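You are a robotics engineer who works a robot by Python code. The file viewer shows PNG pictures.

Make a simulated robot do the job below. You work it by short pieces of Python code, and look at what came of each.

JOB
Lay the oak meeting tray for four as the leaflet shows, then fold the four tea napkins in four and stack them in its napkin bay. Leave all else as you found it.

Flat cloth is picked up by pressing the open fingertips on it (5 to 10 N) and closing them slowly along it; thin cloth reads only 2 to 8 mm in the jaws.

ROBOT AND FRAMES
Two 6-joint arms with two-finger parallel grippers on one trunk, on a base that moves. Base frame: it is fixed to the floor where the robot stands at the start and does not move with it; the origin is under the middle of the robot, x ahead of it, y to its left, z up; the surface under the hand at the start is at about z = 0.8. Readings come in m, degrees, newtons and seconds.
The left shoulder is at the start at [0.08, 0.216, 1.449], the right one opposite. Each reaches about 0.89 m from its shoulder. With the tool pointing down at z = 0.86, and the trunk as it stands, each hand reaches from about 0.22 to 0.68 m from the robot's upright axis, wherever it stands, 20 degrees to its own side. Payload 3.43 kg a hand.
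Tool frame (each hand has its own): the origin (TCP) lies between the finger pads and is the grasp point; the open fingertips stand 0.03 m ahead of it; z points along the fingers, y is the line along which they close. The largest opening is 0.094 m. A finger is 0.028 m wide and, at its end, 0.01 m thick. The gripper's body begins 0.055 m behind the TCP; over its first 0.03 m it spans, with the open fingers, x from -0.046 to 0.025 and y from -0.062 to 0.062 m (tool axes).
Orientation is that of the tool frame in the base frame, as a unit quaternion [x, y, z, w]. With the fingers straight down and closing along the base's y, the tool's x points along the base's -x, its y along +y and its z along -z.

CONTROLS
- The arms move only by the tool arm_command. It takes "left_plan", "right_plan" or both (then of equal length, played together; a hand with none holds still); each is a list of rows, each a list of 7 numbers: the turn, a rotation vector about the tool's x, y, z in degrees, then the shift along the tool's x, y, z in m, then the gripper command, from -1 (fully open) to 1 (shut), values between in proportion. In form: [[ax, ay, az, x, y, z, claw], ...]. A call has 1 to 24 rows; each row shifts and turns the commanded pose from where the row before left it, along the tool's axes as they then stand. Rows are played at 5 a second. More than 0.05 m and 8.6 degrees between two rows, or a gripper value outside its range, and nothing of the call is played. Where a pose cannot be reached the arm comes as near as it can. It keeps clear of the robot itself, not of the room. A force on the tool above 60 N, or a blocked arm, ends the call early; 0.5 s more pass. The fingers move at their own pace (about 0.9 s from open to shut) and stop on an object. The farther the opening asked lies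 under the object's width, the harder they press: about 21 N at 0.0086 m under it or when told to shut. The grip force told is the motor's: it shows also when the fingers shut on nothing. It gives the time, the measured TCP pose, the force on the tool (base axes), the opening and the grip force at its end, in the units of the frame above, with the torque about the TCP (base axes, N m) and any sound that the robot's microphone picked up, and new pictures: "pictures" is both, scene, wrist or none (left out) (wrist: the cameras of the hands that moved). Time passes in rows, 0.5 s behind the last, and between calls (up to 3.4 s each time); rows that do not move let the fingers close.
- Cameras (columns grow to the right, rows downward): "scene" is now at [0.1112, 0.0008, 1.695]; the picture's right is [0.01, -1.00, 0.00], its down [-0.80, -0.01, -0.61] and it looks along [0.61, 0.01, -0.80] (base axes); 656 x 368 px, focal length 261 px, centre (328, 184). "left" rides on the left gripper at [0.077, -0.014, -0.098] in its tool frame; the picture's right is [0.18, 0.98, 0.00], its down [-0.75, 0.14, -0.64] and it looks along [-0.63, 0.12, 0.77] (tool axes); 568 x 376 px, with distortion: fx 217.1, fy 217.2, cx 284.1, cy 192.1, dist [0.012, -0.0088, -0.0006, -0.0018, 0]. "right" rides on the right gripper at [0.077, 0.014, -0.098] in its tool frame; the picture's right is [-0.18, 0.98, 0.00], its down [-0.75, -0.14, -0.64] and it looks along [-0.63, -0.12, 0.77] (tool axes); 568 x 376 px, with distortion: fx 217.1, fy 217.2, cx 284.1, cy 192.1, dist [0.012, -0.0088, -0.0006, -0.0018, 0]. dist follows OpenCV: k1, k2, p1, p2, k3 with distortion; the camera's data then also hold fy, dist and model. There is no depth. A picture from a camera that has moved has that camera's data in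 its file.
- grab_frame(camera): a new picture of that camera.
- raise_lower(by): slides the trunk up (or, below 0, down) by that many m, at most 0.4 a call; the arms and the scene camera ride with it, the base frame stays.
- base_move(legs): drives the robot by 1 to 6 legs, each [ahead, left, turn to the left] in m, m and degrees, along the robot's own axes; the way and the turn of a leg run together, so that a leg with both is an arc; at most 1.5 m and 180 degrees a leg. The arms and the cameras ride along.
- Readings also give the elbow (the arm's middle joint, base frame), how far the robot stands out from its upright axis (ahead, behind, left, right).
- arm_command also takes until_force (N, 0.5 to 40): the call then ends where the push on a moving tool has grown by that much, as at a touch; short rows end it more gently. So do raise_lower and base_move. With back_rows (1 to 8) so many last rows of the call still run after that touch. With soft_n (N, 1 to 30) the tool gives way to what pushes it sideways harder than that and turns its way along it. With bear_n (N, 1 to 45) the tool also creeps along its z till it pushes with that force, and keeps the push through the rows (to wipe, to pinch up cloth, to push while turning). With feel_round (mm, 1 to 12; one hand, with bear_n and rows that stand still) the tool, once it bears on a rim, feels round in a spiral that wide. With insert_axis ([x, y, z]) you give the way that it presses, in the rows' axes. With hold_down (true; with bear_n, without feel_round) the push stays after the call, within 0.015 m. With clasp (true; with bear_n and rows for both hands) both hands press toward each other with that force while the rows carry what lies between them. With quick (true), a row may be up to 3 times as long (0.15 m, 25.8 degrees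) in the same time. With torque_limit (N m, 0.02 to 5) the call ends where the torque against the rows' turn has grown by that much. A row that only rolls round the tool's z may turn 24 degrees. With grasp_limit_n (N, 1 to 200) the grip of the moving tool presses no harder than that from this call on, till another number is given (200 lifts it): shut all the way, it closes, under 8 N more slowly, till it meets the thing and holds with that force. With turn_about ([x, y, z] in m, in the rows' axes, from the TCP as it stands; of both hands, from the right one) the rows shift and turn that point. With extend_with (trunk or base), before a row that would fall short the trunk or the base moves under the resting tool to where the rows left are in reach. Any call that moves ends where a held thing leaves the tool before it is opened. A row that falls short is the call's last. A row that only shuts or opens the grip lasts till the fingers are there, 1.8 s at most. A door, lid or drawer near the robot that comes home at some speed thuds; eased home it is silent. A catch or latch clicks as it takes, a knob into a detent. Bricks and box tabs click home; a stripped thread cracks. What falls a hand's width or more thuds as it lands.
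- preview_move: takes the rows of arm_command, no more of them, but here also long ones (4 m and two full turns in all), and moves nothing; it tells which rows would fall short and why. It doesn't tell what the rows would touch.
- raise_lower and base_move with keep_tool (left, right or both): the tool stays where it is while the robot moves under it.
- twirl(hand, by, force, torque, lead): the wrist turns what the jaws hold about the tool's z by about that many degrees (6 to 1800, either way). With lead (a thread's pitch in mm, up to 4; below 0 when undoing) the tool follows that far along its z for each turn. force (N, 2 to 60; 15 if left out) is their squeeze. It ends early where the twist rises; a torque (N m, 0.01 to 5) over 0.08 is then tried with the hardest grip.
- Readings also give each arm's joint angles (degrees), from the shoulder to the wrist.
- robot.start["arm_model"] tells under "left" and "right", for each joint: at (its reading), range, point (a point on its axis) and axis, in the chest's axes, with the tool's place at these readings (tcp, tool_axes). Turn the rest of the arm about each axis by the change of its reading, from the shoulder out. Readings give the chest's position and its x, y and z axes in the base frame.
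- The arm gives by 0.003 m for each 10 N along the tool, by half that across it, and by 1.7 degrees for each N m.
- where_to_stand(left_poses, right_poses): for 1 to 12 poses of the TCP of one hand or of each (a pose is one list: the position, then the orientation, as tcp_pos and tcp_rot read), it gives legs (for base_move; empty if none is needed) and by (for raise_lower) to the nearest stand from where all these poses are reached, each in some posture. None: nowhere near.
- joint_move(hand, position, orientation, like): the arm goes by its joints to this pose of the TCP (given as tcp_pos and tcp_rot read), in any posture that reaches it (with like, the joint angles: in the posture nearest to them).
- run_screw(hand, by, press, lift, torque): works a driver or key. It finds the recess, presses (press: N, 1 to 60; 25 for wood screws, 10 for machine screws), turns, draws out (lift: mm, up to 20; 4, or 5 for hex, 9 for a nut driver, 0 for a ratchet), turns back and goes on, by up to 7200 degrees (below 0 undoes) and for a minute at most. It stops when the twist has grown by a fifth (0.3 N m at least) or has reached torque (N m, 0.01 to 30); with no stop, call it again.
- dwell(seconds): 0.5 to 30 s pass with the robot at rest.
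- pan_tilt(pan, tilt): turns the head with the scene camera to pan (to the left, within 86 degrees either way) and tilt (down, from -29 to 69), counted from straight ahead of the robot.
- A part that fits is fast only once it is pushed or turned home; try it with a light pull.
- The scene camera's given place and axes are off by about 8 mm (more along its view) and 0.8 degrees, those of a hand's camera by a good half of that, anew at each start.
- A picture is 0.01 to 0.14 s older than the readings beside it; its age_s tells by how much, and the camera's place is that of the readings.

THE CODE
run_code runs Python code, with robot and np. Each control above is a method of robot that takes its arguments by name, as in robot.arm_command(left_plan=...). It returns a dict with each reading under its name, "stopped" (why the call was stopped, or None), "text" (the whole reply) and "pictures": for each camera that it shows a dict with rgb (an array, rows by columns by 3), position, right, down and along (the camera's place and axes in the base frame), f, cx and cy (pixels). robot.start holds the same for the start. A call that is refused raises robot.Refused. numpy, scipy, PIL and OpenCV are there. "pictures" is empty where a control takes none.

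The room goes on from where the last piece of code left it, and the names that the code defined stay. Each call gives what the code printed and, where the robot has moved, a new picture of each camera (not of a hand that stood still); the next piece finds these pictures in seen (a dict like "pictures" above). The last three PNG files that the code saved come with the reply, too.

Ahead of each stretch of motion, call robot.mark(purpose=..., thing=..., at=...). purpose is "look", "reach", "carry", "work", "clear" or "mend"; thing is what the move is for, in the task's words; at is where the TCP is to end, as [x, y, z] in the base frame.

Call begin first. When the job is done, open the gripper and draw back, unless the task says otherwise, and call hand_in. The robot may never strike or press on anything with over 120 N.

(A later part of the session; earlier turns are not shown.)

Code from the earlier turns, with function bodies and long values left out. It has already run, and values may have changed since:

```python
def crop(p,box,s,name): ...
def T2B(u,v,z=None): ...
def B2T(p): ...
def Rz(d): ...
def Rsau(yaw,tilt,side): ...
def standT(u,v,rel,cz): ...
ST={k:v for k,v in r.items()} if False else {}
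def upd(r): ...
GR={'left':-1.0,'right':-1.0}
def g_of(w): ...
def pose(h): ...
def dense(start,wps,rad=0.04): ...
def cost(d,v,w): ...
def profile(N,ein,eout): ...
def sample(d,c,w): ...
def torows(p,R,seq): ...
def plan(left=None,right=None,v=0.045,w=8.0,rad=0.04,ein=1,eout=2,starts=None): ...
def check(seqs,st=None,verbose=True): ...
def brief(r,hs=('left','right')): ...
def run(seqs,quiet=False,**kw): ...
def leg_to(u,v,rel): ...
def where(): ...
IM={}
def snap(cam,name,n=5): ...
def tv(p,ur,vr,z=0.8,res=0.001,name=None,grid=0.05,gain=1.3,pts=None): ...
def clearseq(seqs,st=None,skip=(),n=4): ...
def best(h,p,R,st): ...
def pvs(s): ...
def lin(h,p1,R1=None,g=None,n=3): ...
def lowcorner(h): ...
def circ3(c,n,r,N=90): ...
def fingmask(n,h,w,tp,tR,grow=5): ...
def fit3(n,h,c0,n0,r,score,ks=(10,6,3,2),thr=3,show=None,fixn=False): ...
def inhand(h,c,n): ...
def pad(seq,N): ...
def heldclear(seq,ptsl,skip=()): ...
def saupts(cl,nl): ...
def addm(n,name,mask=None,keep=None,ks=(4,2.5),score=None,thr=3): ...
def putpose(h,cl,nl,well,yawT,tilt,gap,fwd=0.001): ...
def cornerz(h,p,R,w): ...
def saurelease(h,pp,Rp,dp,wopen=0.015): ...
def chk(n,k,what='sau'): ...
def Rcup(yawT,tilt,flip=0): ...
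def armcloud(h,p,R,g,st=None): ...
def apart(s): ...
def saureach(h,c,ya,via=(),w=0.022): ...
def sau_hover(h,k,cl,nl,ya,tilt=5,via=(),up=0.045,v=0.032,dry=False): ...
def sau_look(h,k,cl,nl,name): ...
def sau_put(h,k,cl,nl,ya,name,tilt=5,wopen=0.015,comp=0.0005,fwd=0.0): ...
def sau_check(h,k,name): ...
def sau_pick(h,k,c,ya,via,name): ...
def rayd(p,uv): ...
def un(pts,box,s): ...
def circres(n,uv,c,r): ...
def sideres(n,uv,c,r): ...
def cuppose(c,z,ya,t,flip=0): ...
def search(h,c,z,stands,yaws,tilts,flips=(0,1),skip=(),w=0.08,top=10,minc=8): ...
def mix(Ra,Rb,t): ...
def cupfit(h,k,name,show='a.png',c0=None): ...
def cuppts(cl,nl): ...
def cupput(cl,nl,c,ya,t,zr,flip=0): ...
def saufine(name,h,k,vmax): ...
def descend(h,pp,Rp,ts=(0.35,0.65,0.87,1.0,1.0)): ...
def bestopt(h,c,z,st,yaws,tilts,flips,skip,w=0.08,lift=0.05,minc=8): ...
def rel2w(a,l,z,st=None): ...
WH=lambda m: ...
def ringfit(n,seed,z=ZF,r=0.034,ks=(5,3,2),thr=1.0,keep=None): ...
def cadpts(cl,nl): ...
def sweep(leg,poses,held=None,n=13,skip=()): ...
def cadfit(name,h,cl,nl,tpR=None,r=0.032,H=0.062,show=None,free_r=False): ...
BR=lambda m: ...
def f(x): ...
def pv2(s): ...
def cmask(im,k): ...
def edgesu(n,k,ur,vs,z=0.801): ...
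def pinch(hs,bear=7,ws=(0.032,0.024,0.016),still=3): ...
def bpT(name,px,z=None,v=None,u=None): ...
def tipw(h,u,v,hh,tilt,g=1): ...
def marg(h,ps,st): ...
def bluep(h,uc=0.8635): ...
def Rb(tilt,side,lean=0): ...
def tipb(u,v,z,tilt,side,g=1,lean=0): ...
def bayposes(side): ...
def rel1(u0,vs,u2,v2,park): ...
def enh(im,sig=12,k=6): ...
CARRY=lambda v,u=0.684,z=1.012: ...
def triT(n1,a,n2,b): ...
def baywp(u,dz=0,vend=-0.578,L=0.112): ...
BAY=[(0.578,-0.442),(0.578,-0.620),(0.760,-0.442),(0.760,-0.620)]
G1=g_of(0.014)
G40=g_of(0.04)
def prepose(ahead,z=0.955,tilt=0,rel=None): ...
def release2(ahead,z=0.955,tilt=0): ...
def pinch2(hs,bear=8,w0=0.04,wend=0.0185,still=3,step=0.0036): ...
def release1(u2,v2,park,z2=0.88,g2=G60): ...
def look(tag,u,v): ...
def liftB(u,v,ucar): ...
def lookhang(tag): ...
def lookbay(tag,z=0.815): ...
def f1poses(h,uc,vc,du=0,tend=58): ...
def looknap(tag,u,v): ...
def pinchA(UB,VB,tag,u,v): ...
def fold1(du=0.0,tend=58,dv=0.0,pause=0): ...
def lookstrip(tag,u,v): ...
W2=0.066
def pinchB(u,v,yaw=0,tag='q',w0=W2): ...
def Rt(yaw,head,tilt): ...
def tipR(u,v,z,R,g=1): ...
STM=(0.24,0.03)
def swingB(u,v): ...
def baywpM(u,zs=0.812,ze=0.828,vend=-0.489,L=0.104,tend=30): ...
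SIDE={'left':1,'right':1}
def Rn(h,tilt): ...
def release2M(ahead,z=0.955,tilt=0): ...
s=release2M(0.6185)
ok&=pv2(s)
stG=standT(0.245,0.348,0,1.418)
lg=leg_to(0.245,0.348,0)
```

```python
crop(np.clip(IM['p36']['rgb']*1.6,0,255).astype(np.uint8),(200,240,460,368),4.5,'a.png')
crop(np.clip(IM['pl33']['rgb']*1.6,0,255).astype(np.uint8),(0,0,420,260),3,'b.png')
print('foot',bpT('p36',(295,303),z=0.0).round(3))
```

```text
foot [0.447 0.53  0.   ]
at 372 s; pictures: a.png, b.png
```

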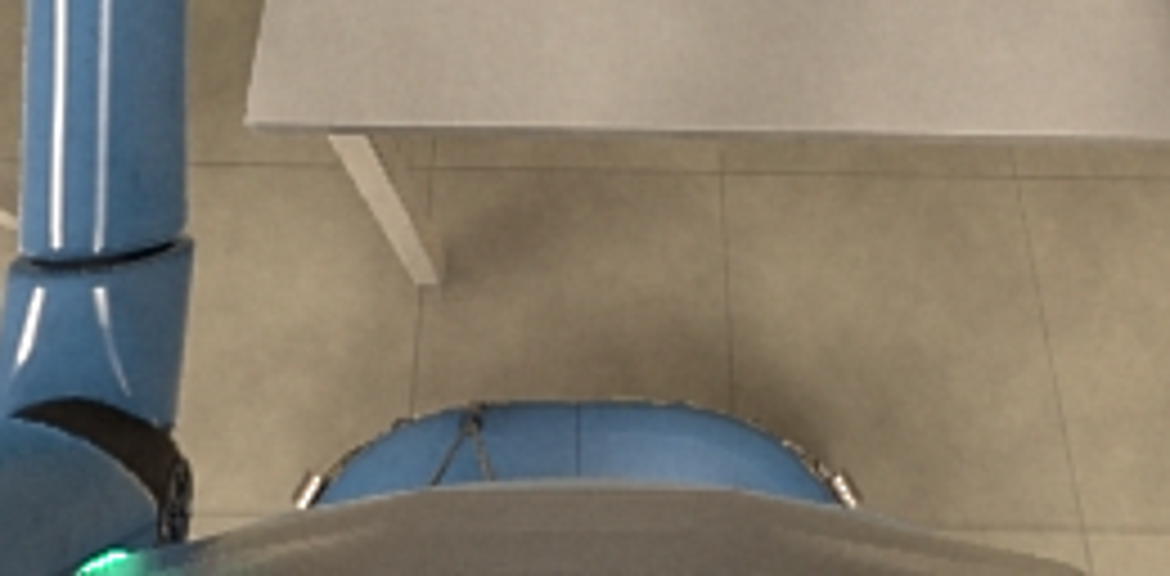

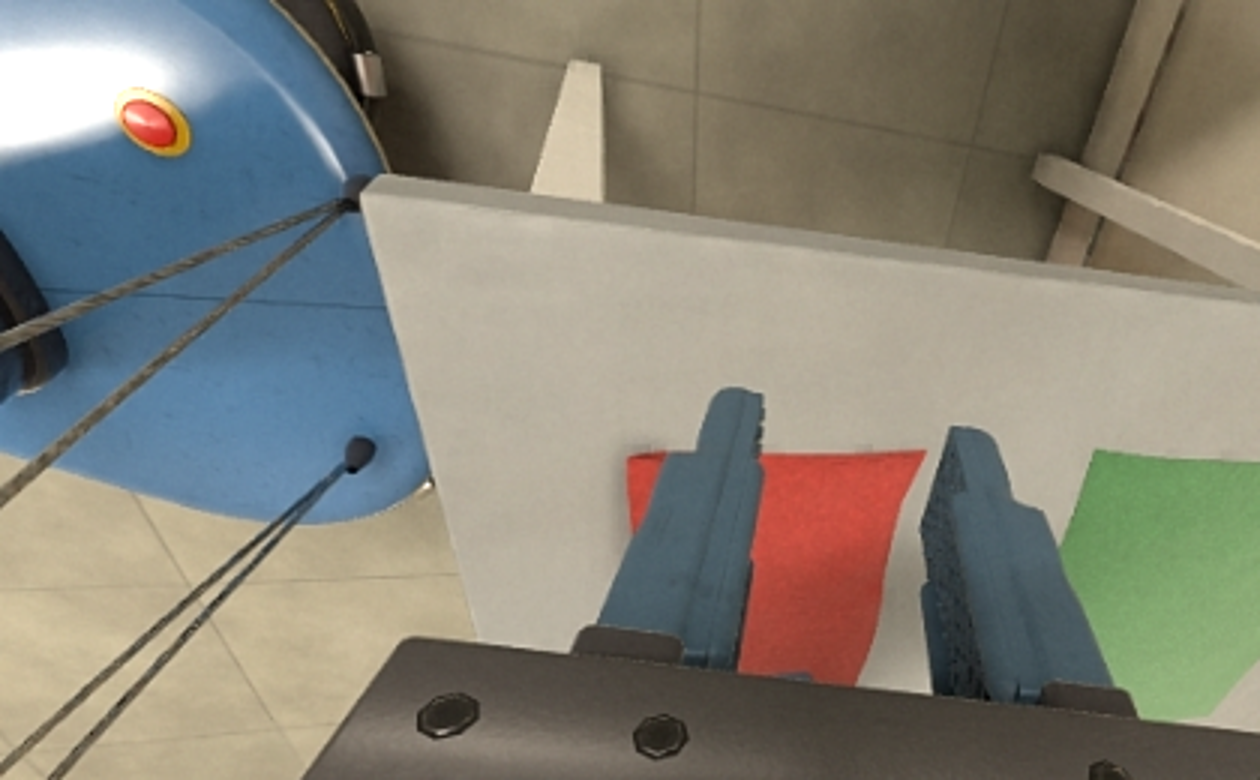

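```python
print('clip',triT('p36',(268.7,349),'pl33',(123.3,25)))
print('anchor',triT('p36',(305.5,332.5),'pl33',(118,65)))
print('leg from left cam',[bpT('pl33',px,z=0).round(3) for px in ((189.5,20.5),(200,21))],[bpT('p36',px,z=0).round(3) for px in ((292.3,303),(297.8,303))])
ro=np.array([0.051,0.332])
for z in (0.15,0.22,0.28):
    print(z,[(bpT('p36',(200+x/4.5,240+y/4.5),z=z)[:2]-ro).round(3) for x,y in ((578,401),(480,404),(400,422),(350,450),(300,485))])
    print('   L',[(bpT('pl33',(x/3,y/3),z=z)[:2]-ro).round(3) for x,y in ((388,165),(384,95),(375,50),(350,0))])
```

```text
clip (array([0.252, 0.566, 0.254]), 112.5)
anchor (array([0.272, 0.439, 0.284]), 6.6)
leg from left cam [array([0.449, 0.544, 0.   ]), array([0.484, 0.549, 0.   ])] [array([0.447, 0.546, 0.   ]), array([0.448, 0.514, 0.   ])]
0.15 [array([ 0.251, -0.   ]), array([0.247, 0.11 ]), array([0.227, 0.198]), array([0.2  , 0.251]), array([0.166, 0.301])]
   L [array([0.219, 0.107]), array([0.229, 0.17 ]), array([0.23 , 0.206]), array([0.218, 0.241])]
0.22 [array([ 0.245, -0.001]), array([0.24 , 0.105]), array([0.222, 0.189]), array([0.196, 0.239]), array([0.163, 0.287])]
   L [array([0.236, 0.123]), array([0.246, 0.181]), array([0.246, 0.214]), array([0.235, 0.247])]
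0.28 [array([ 0.239, -0.001]), array([0.235, 0.1  ]), array([0.217, 0.181]), array([0.192, 0.229]), array([0.161, 0.275])]
   L [array([0.251, 0.137]), array([0.26, 0.19]), array([0.26 , 0.221]), array([0.25 , 0.251])]
at 372 s; pictures: none, as the robot has not moved
```

```python
from scipy.spatial import cKDTree
OUT=np.array([(0.251,0),(0.247,0.11),(0.23,0.2),(0.205,0.251),(0.166,0.301),(0.1,0.32),(0,0.32)])
OUTD=np.vstack([np.linspace(OUT[i],OUT[i+1],12) for i in range(len(OUT)-1)])
def legmargin(u,v,rel):
    c=np.array([(0.447,0.514),(0.447,0.548),(0.482,0.514)])-[u,v]; c=c@Rz(rel)[:2,:2]
    d=min(np.linalg.norm(OUTD-x,axis=1).min() for x in c)
    x=c[0]; inside=x[1]<0.32 and x[0]<np.interp(x[1],OUT[:-1,1],OUT[:-1,0])
    return -d if inside else d
res=[]
for cz in (1.418,1.39,1.37,1.35):
    best_=[]
    for rel in (0,3,6,9):
        for u in (0.19,0.205,0.22,0.23,0.24):
            vs=[v for v in np.arange(0.16,0.36,0.01) if legmargin(u,v,rel)>=0.04]
            if not vs: continue
            v=max(vs); st=standT(u,v,rel,cz)
            m=[round(marg(h,f1poses(h,0.8635,0.36),st),1) for h in ('left','right')]
            best_.append((min(m),m,rel,u,round(v,2)))
    print(cz,sorted(best_,reverse=True)[:4])
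```

```text
1.418 [(-99, [np.float64(7.9), -99], 3, 0.24, np.float64(0.2)), (-99, [np.float64(6.3), -99], 0, 0.23, np.float64(0.21)), (-99, [np.float64(1.3), -99], 0, 0.24, np.float64(0.2)), (-99, [np.float64(0.6), -99], 0, 0.22, np.float64(0.22))]
1.39 [(np.float64(5.3), [np.float64(8.1), np.float64(5.3)], 6, 0.23, np.float64(0.23)), (np.float64(2.9), [np.float64(8.3), np.float64(2.9)], 6, 0.24, np.float64(0.21)), (np.float64(2.6), [np.float64(6.0), np.float64(2.6)], 9, 0.24, np.float64(0.22)), (-99, [np.float64(9.3), -99], 3, 0.22, np.float64(0.23))]
1.37 [(np.float64(10.0), [np.float64(10.0), np.float64(11.0)], 6, 0.22, np.float64(0.24)), (np.float64(8.3), [np.float64(8.9), np.float64(8.3)], 6, 0.23, np.float64(0.23)), (np.float64(8.2), [np.float64(8.3), np.float64(8.2)], 9, 0.23, np.float64(0.24)), (np.float64(6.2), [np.float64(9.2), np.float64(6.2)], 9, 0.24, np.float64(0.22))]
1.35 [(np.float64(8.4), [np.float64(8.9), np.float64(8.4)], 6, 0.22, np.float64(0.24)), (np.float64(7.2), [np.float64(7.2), np.float64(7.5)], 6, 0.23, np.float64(0.23)), (np.float64(7.0), [np.float64(7.0), np.float64(7.9)], 3, 0.22, np.float64(0.23)), (np.float64(5.9), [np.float64(9.1), np.float64(5.9)], 9, 0.22, np.float64(0.25))]
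at 372 s; pictures: none, as the robot has not moved
```

```python
NAME='green'
lg=leg_to(0.22,0.238,6); print(lg,legmargin(0.22,0.238,6))
robot.mark(purpose='reach',thing='green napkin',at=[float(x) for x in T2B(0.8635,0.462,0.833)])
r=upd(robot.base_move(legs=[lg])); brief(r); where()
x,y,hd=ST['robot x, y, heading']; print('leg margin',legmargin(*B2T([x,y]),hd-21.5))
looknap('40',0.8635,0.36)
tv('p40',(0.70,1.03),(0.18,0.54),0.801,0.0005,name='b.png');
```

```text
[-0.011659818014748207, 0.209591672919719, 5.600000000000001] 0.04445887631303019
left T [0.8269 0.409  0.9548] F [1.6, -1.9, -2.6] w 0.0391 gf 0.0 q [-10.9, 33.3, 0.0, 67.8, 0.0, -101.1, -79.2]
right T [0.846  0.202  0.9524] F [-0.2, -1.0, 0.2] w 0.0389 gf 0.1 q [-12.6, 33.9, 0.0, 66.3, -0.2, -100.6, 102.6]
t 374.3 stopped: None chest z 1.4182 []
robot T [0.221 0.238] rel 5.4 chest [0.1198, 0.3027, 1.4182] out [0.67, 0.4, 0.35, 0.38]
leg margin 0.04218584433846086
at 374 s; pictures: scene, right, left, a.png, b.png
```

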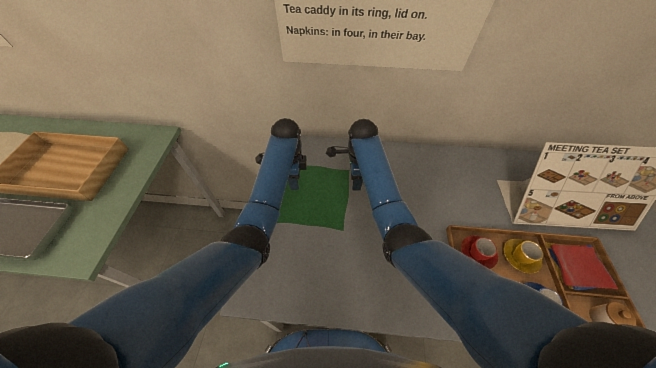

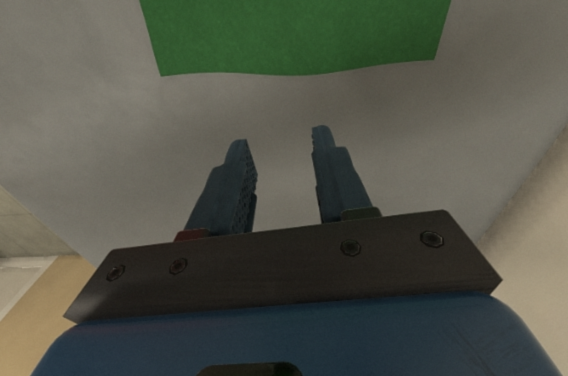

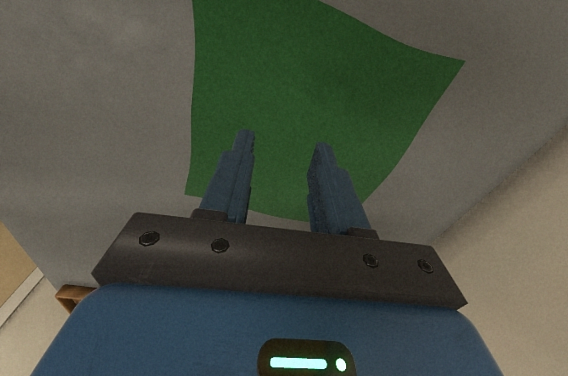

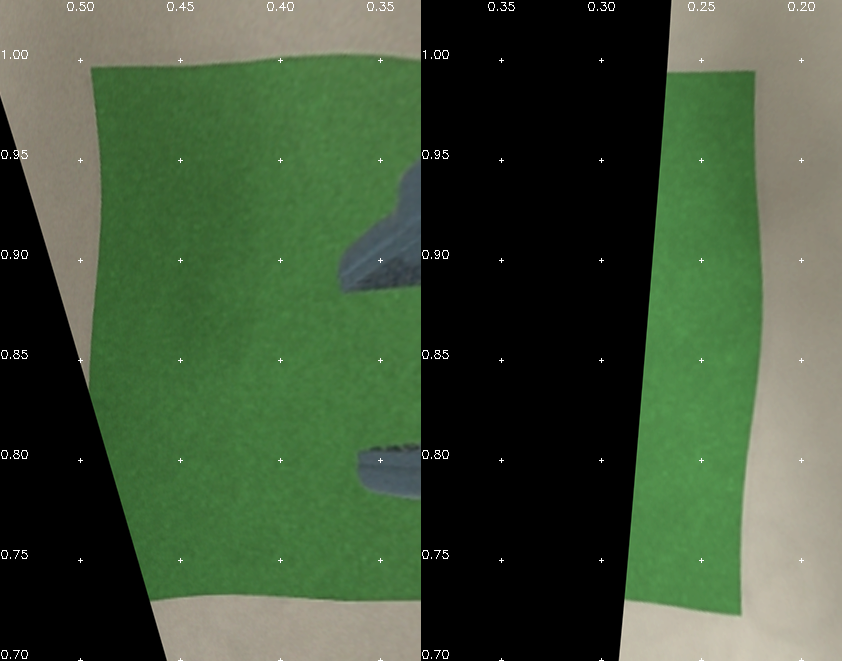

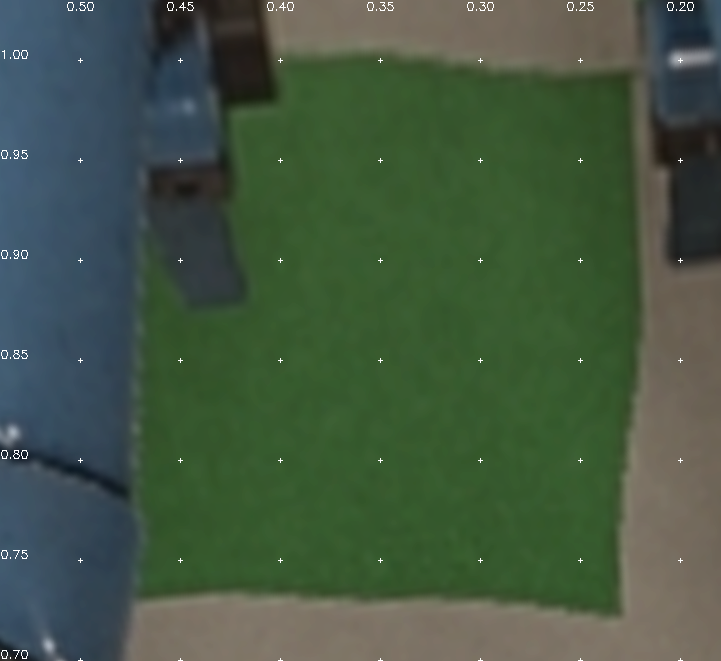

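```python
r=upd(robot.raise_lower(by=-0.048)); brief(r)
UB={'left':0.8615,'right':0.860}; VB={'left':0.462,'right':0.252}
s=plan(**{h:[(T2B(UB[h],VB[h],0.862),Rn(h,0),G40),(T2B(UB[h],VB[h],0.8335),Rn(h,0),G40)] for h in VB},v=0.025,rad=0.02,ein=1,eout=3)
ok=check(s); apart(s); ok&=pv2(s)
if ok:
    r=run(s)
    robot.mark(purpose='work',thing='green napkin (first fold)',at=[float(x) for x in T2B(UB['left'],VB['left'],0.831)])
    r=pinch2(('left','right'))
    looknap('41',0.8635,0.36)
    s,nu=fold1(du=0.0,dv=-0.02); print(len(s['left']),nu); ok=check(s); clearseq(s); apart(s); ok&=pv2(s)
```

```text
left T [0.8264 0.4077 0.9077] F [2.0, -0.1, -0.4] w 0.0391 gf 0.0 q [-10.9, 33.2, 0.0, 68.0, 0.0, -101.2, -79.2]
right T [0.846  0.2009 0.905 ] F [1.1, 0.7, 1.1] w 0.0389 gf 0.0 q [-12.6, 33.9, 0.0, 66.3, -0.2, -100.6, 102.6]
t 375.5 stopped: None chest z 1.3701 []
left rows 7 min margin 15.4 at 0 end q [ -5.  43.   0.  37.   0. -80. -90.] max dq 7.0 elbow z min 1.09
right rows 7 min margin 15.0 at 6 end q [-17.  44.   0.  35.  -0. -79. 112.] max dq 7.0 elbow z min 1.094
 hands apart mm 55 at 0
 preview every row is in reach
left T [0.8619 0.4622 0.833 ] F [2.7, -0.9, -0.8] w 0.0391 gf 0.1 q [-5.2, 43.3, 0.0, 36.3, 0.0, -79.7, -90.2]
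right T [0.8595 0.2528 0.8323] F [1.0, -1.8, -1.3] w 0.0389 gf 0.0 q [-17.0, 43.4, 0.0, 36.0, 0.0, -79.5, 112.6]
t 378.0 stopped: None chest z 1.3701 ["left joints allow a turn about the tool's z of: [80.0, -260.0]", "right joints allow a turn about the tool's z of: [60.0, -280.0]"]
left T [0.8622 0.4624 0.8313] F [0.5, -0.6, 7.9] w 0.0021 gf 16.0 q [-5.3, 44.2, 0.0, 34.1, -0.2, -78.2, -90.1]
right T [0.8592 0.2531 0.8308] F [-0.9, 0.3, 7.4] w 0.0021 gf 16.1 q [-17.1, 43.9, 0.0, 34.6, -0.2, -78.3, 112.7]
t 382.4 stopped: None chest z 1.3701 ["left joints allow a turn about the tool's z of: [80.0, -260.0]", "right joints allow a turn about the tool's z of: [60.0, -280.0]"]
22 8
left rows 22 min margin 13.4 at 21 end q [ -9. -20.   0. 103.  -8. -26. -81.] max dq 9.0 elbow z min 1.006
right rows 22 min margin 12.4 at 21 end q [-43. -12.   0.  97. -53. -52. 160.] max dq 9.0 elbow z min 1.006
 clear left [(10, 'fing', 'table', 21), (23, 'body', 'table', 21), (57, 'wrist', 'table', 21), (93, 'fore', 'table', 21)]
 clear right [(10, 'fing', 'table', 21), (23, 'body', 'table', 21), (57, 'wrist', 'table', 21), (93, 'fore', 'table', 21)]
 hands apart mm 57 at 0
 preview every row is in reach
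at 382 s; pictures: scene, right, left, a.png
```

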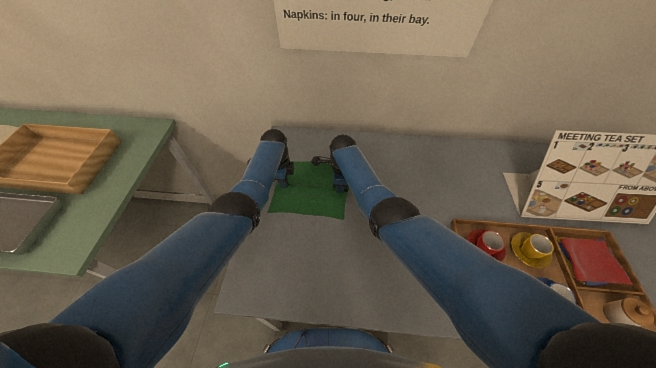

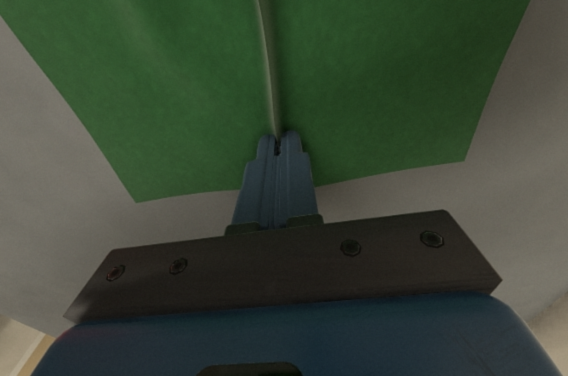

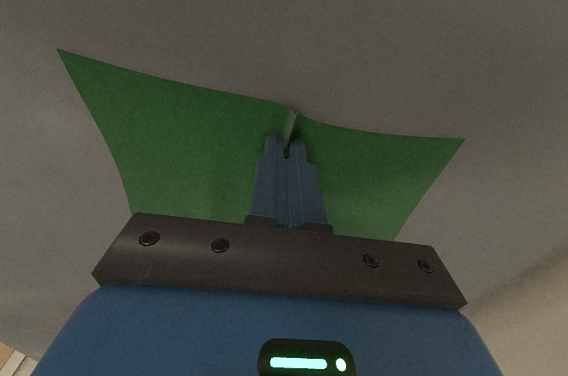

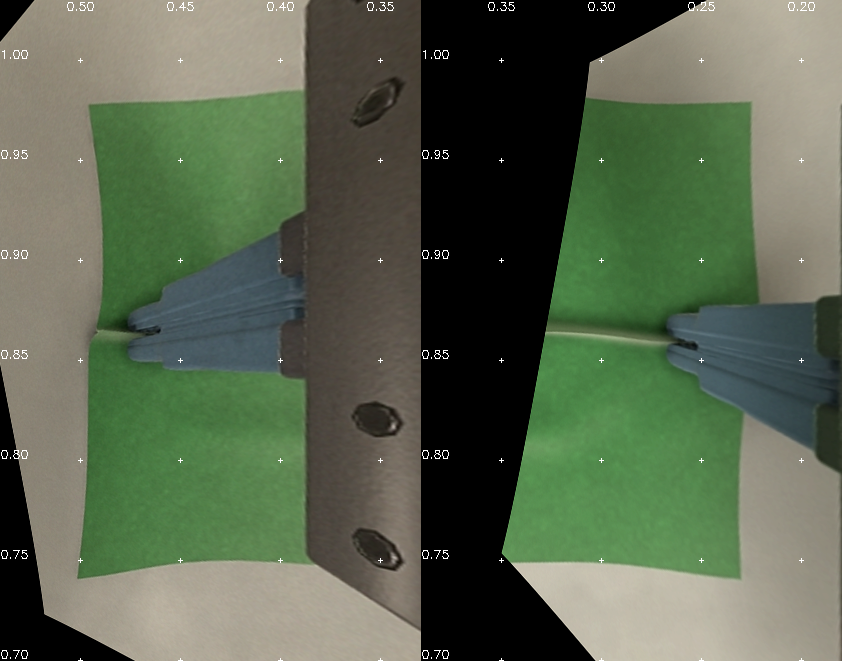

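```python
s,nu=fold1(du=0.0,dv=-0.012); ok=check(s); ok&=pv2(s)
if ok:
    robot.mark(purpose='work',thing='green napkin (first fold)',at=[float(x) for x in s['left'][-1][0]])
    r=run(s); lookstrip('42',0.755,0.346)
    s=release1(0.752,0.347,(T2B(0.70,0.55,0.945),Rn('left',20),G40),g2=g_of(W2))
    print(len(s['left'])); ok=check(s); clearseq(s); apart(s); ok&=pv2(s)
```

```text
left rows 22 min margin 13.3 at 21 end q [ -7. -20.   0. 103.  -4. -25. -86.] max dq 9.0 elbow z min 1.006
right rows 22 min margin 11.7 at 21 end q [-44. -11.   0.  96. -53. -53. 160.] max dq 9.0 elbow z min 1.006
 preview every row is in reach
left T [0.6762 0.4512 0.8279] F [1.5, -0.8, 0.2] w 0.0021 gf 16.3 q [-7.2, -19.7, 0.0, 102.1, -2.6, -24.6, -86.6]
right T [0.6767 0.2406 0.8302] F [1.0, 0.7, 0.7] w 0.0021 gf 15.6 q [-43.8, -11.3, 0.0, 95.8, -53.1, -53.2, 160.6]
t 387.3 stopped: None chest z 1.3701 ["left joints allow a turn about the tool's z of: [80.0, -260.0]", "right joints allow a turn about the tool's z of: [10.0, -330.0]"]
19
left rows 19 min margin 9.5 at 3 end q [   9.    5.    0.  115.    5. -100. -103.] max dq 7.0 elbow z min 1.006
right rows 19 min margin 11.5 at 3 end q [-31.  30.   0.  68.  -0. -98.  36.] max dq 12.0 elbow z min 1.006
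 clear left [(2, 'fing', 'table', 1), (22, 'body', 'table', 0), (56, 'wrist', 'table', 0), (91, 'fore', 'table', 0)]
 clear right [(2, 'fing', 'table', 1), (22, 'body', 'table', 0), (56, 'wrist', 'table', 0), (92, 'fore', 'table', 0)]
 hands apart mm 55 at 7
 preview every row is in reach
at 387 s; pictures: scene, right, left, a.png, b.png
```

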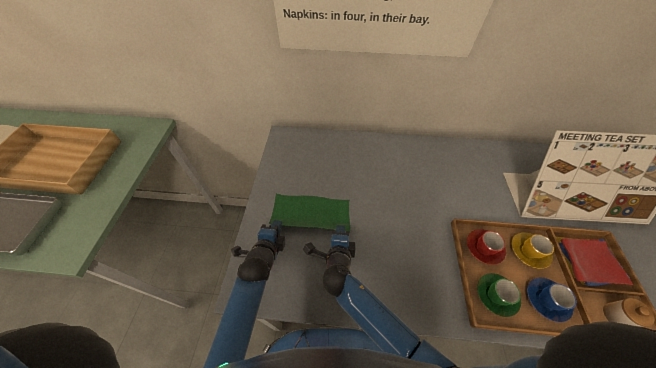

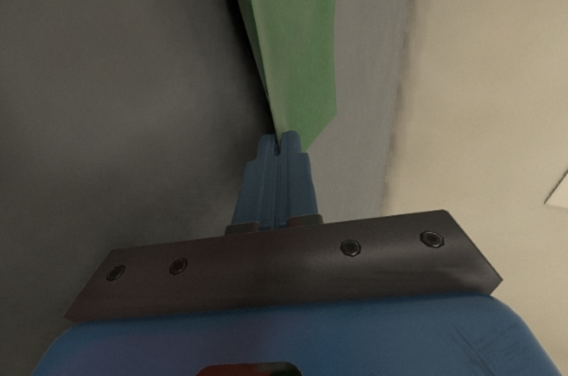

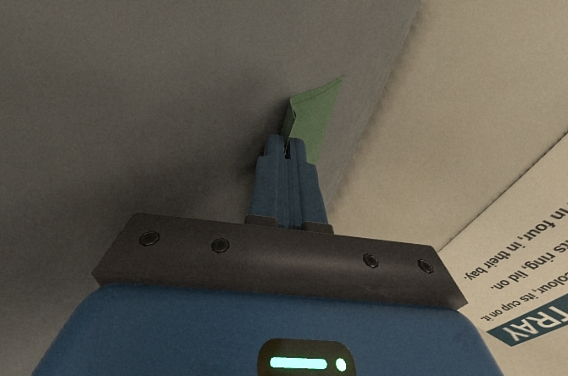

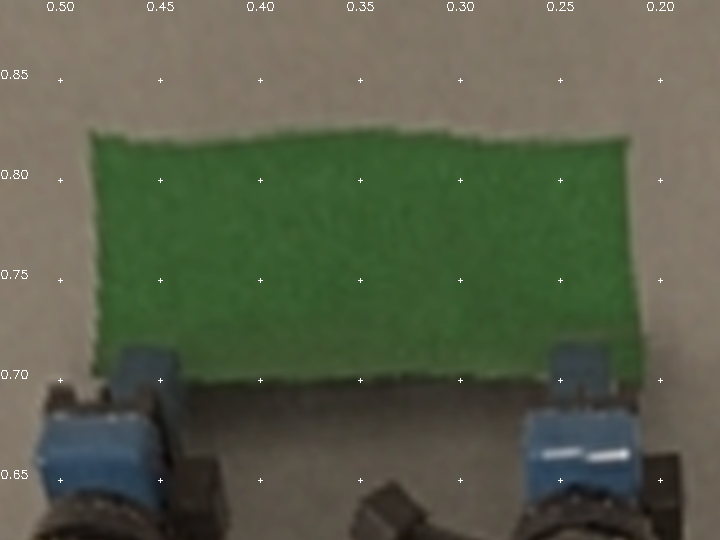

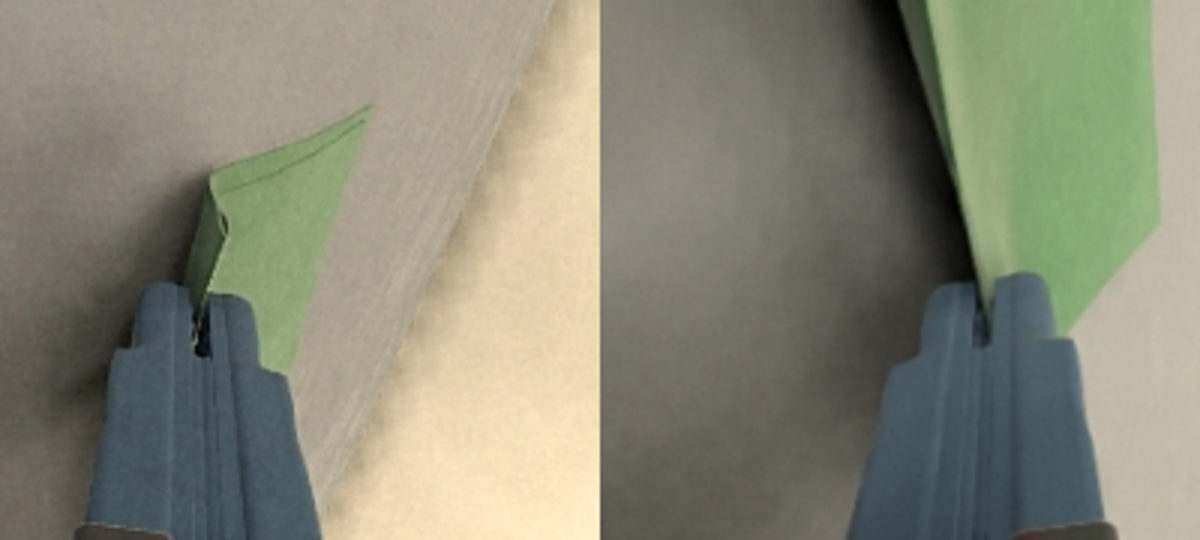

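```python
if ok:
    robot.mark(purpose='reach',thing='green napkin (second fold)',at=[float(x) for x in T2B(0.752,0.347,0.833)])
    r=run(s); look('43',0.752,0.347)
```

```text
left T [0.7    0.55   0.9454] F [0.2, -3.0, -1.5] w 0.0391 gf 0.0 q [9.0, 4.7, 0.0, 115.2, 4.9, -100.2, -103.1]
right T [0.752  0.3465 0.8801] F [-2.4, -1.0, 0.0] w 0.0661 gf 0.1 q [-31.0, 30.0, 0.0, 68.6, -0.4, -98.3, 36.6]
t 391.9 stopped: None chest z 1.3701 ["left joints allow a turn about the tool's z of: [70.0, -270.0]", "right joints allow a turn about the tool's z of: [130.0, -200.0]"]
at 392 s; pictures: scene, right, left, a.png, b.png, c.png
```

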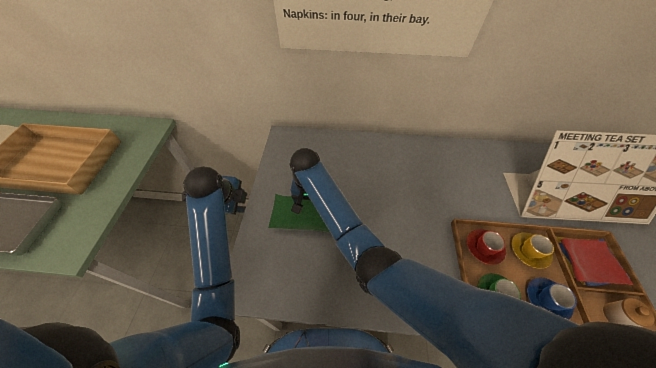

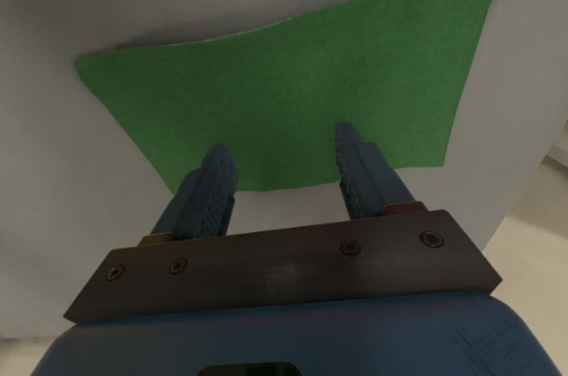

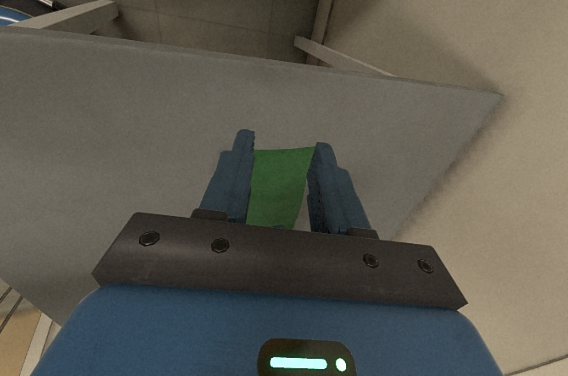

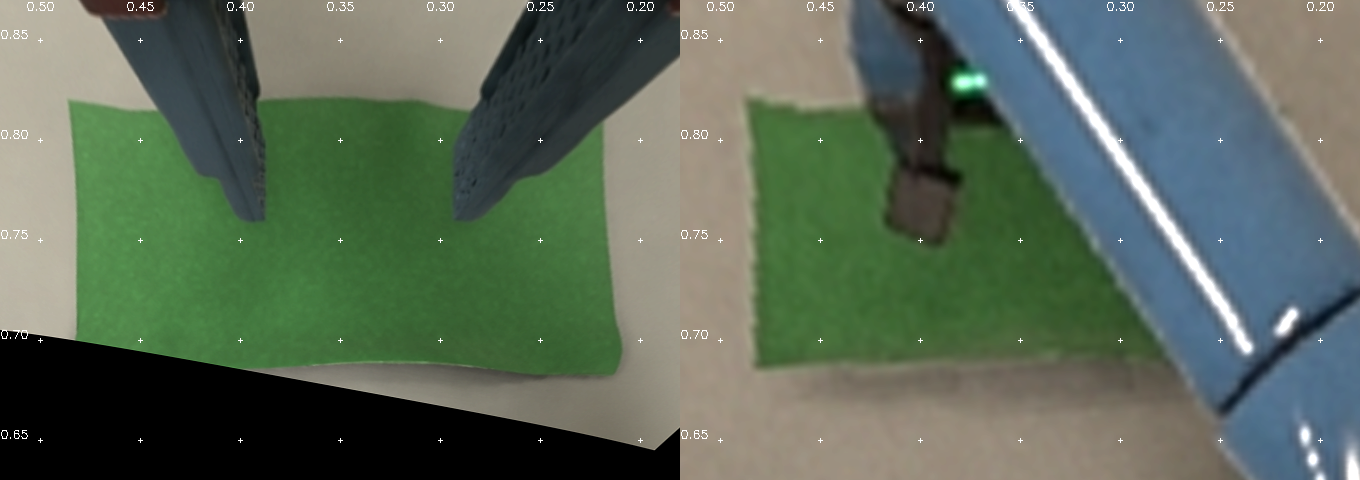

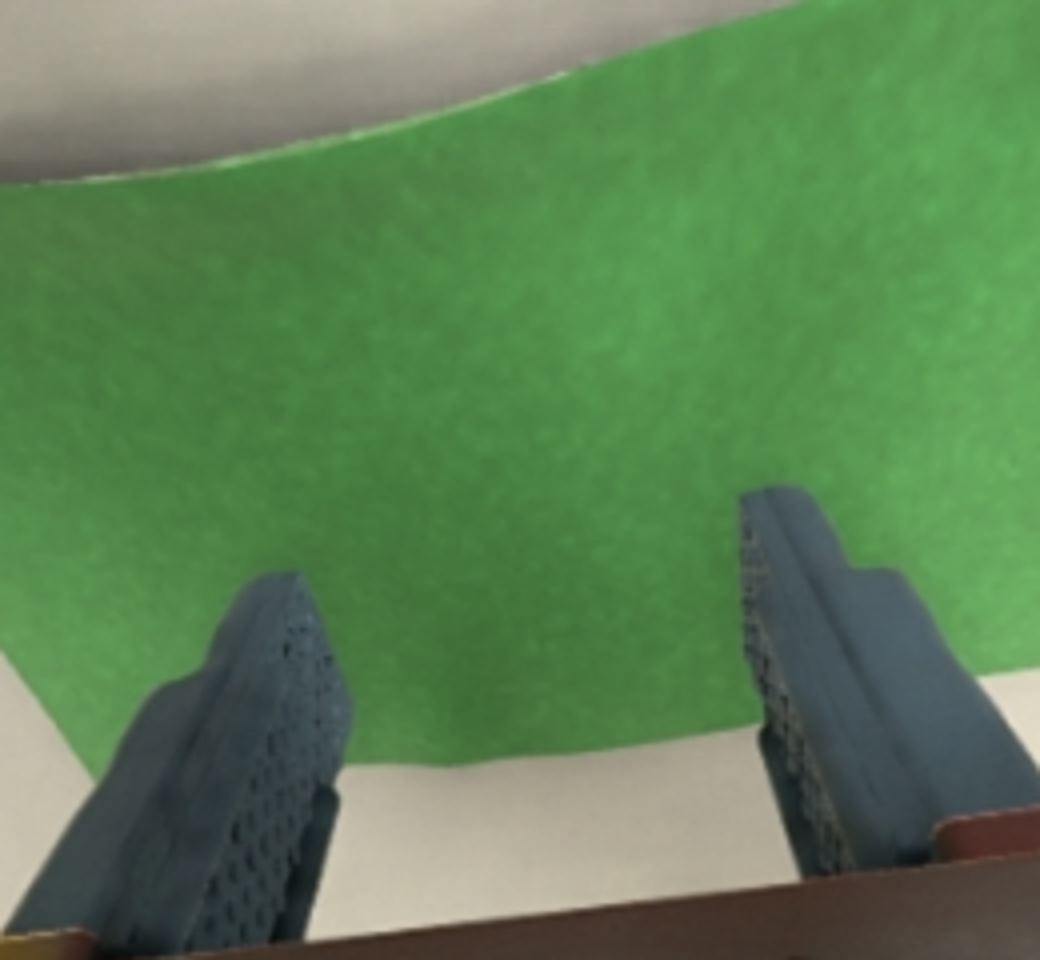

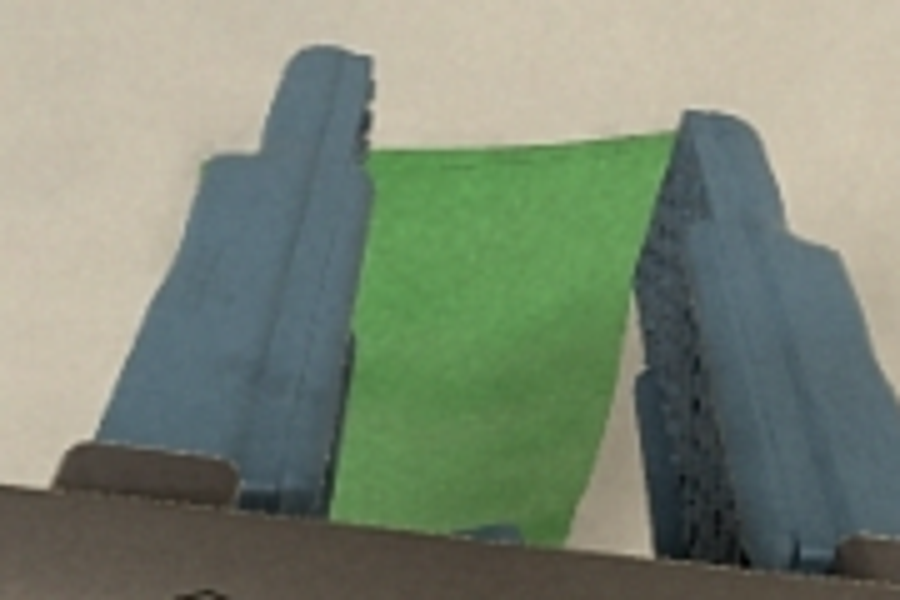

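```python
pinchB(0.753,0.348,1,'44')
```

```text
right T [0.7544 0.3489 0.8311] F [-0.6, -2.2, 11.0] w 0.0036 gf 5.0 q [-30.8, 31.6, 0.0, 56.9, 0.1, -88.6, 35.6]
t 404.5 stopped: None chest z 1.3701 ["right joints allow a turn about the tool's z of: [130.0, -200.0]"]
at 405 s; pictures: scene, right, a.png, b.png, c.png
```

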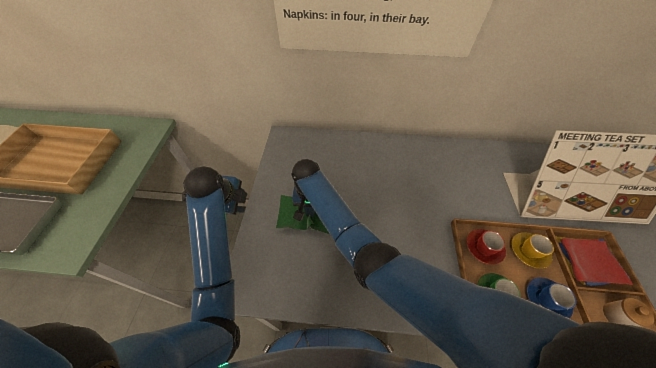

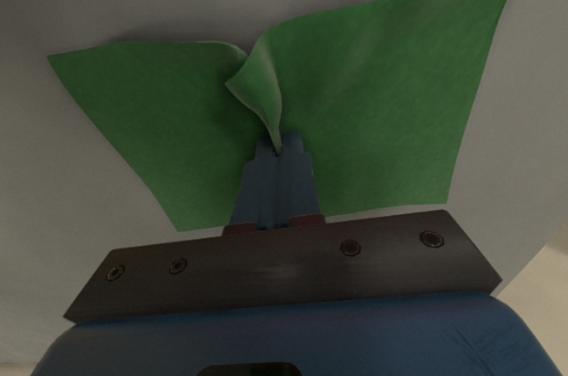

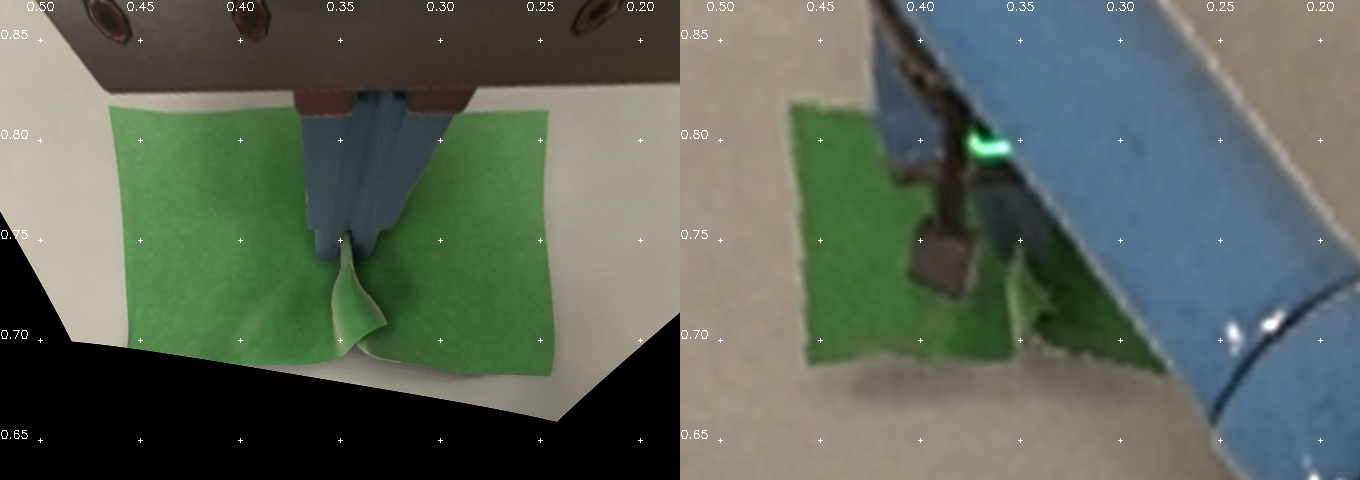

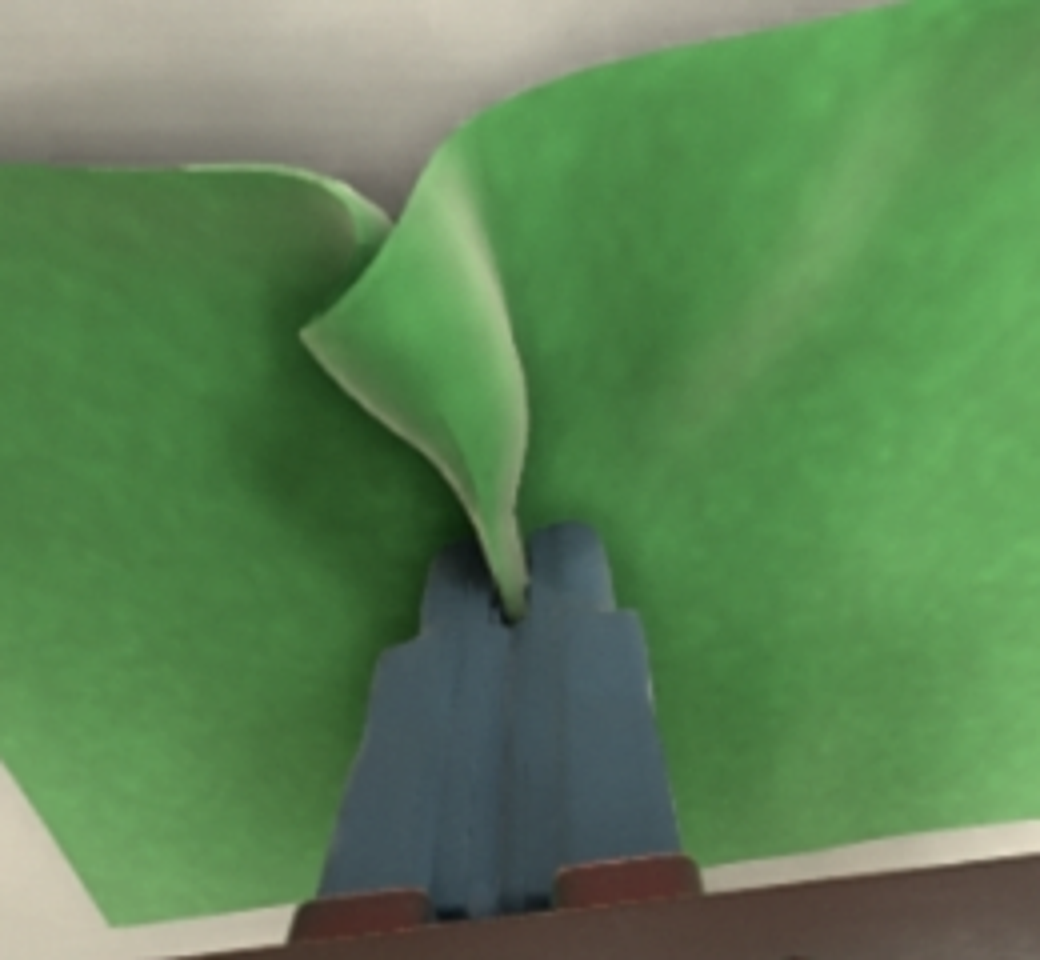

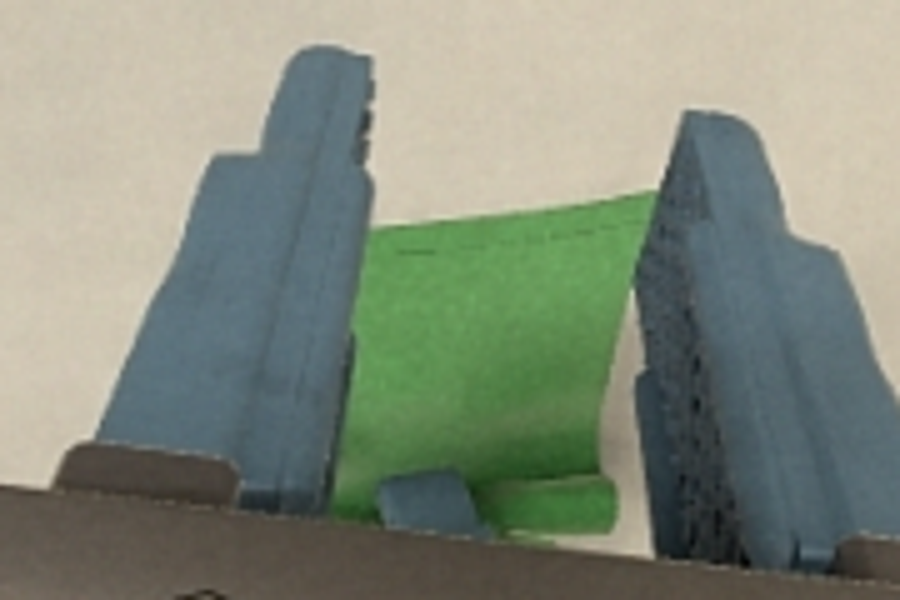

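```python
r=upd(robot.raise_lower(by=0.048)); brief(r)
look('45',0.753,0.348)
def swingB(u,v):
    x,y,hd=ST['robot x, y, heading']; rel=hd-21.5
    def rp(a,l,z,R): 
        R=Rz(rel)@R; return (rel2w(a,l,z,(x,y,hd,0))-0.03*R[:,2],R,1)
    s1=plan(right=[tipR(u+0.002,v-0.001,0.905,Rt(-1,15,4)),tipR(u+0.010,v-0.017,0.955,Rt(-13,15,11))],v=0.022,w=6,rad=0.03,ein=1,eout=1)
    wp=[rp(0.57,-0.06,1.005,Rt(-52,5,17)),rp(0.575,-0.32,1.02,Rt(-112,-20,18)),rp(0.658-STM[0],-0.628-STM[1],1.018,Rb(-22,-1,4))]
    s2=plan(right=wp,v=0.04,w=8.45,rad=0.08,ein=1,eout=3,starts={'right':s1['right'][-1]})
    return s1,s2
s1,s2=swingB(0.754,0.349); print(len(s1['right']),len(s2['right'])); s={'right':s1['right']+s2['right']}
ok=check(s); clearseq(s); apart(s); ok&=pv2(s)
rows=np.array(torows(*s1['right'][-1][:2],s2['right'])); print(np.linalg.norm(rows[:,:3],axis=1).max(),np.linalg.norm(rows[:,3:6],axis=1).max())
print([B2T(p+0.03*R[:,2]).round(3).tolist() for p,R,g in s['right'][::3]])
```

```text
left T [0.7005 0.5507 0.9927] F [0.7, -2.2, 0.3] w 0.0391 gf 0.1 q [9.1, 4.6, 0.0, 115.2, 4.9, -100.1, -103.1]
right T [0.7536 0.349  0.8721] F [-0.8, -0.4, -1.3] w 0.0029 gf 3.9 q [-30.9, 31.6, 0.0, 55.9, 0.2, -87.7, 35.6]
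t 405.7 stopped: None chest z 1.4181 []
7 23
right rows 30 min margin 6.6 at 18 end q [  48.   25.    0.   96.  -12. -101.  129.] max dq 6.0 elbow z min 1.082
 clear right [(52, 'fing', 'table', 0), (136, 'body', 'table', 0), (141, 'fing', 'cup_y', 28), (146, 'fing', 'cup_r', 24)]
 hands apart mm 108 at 0
 preview every row is in reach
8.077120878361999 0.038234891854730835
[[0.754, 0.349, 0.852], [0.757, 0.345, 0.909], [0.764, 0.332, 0.955], [0.782, 0.272, 0.984], [0.8, 0.185, 1.007], [0.812, 0.081, 1.014], [0.815, -0.024, 1.019], [0.786, -0.138, 1.019], [0.746, -0.249, 1.019], [0.709, -0.35, 1.018]]
at 406 s; pictures: scene, right, left, a.png, b.png, c.png
```

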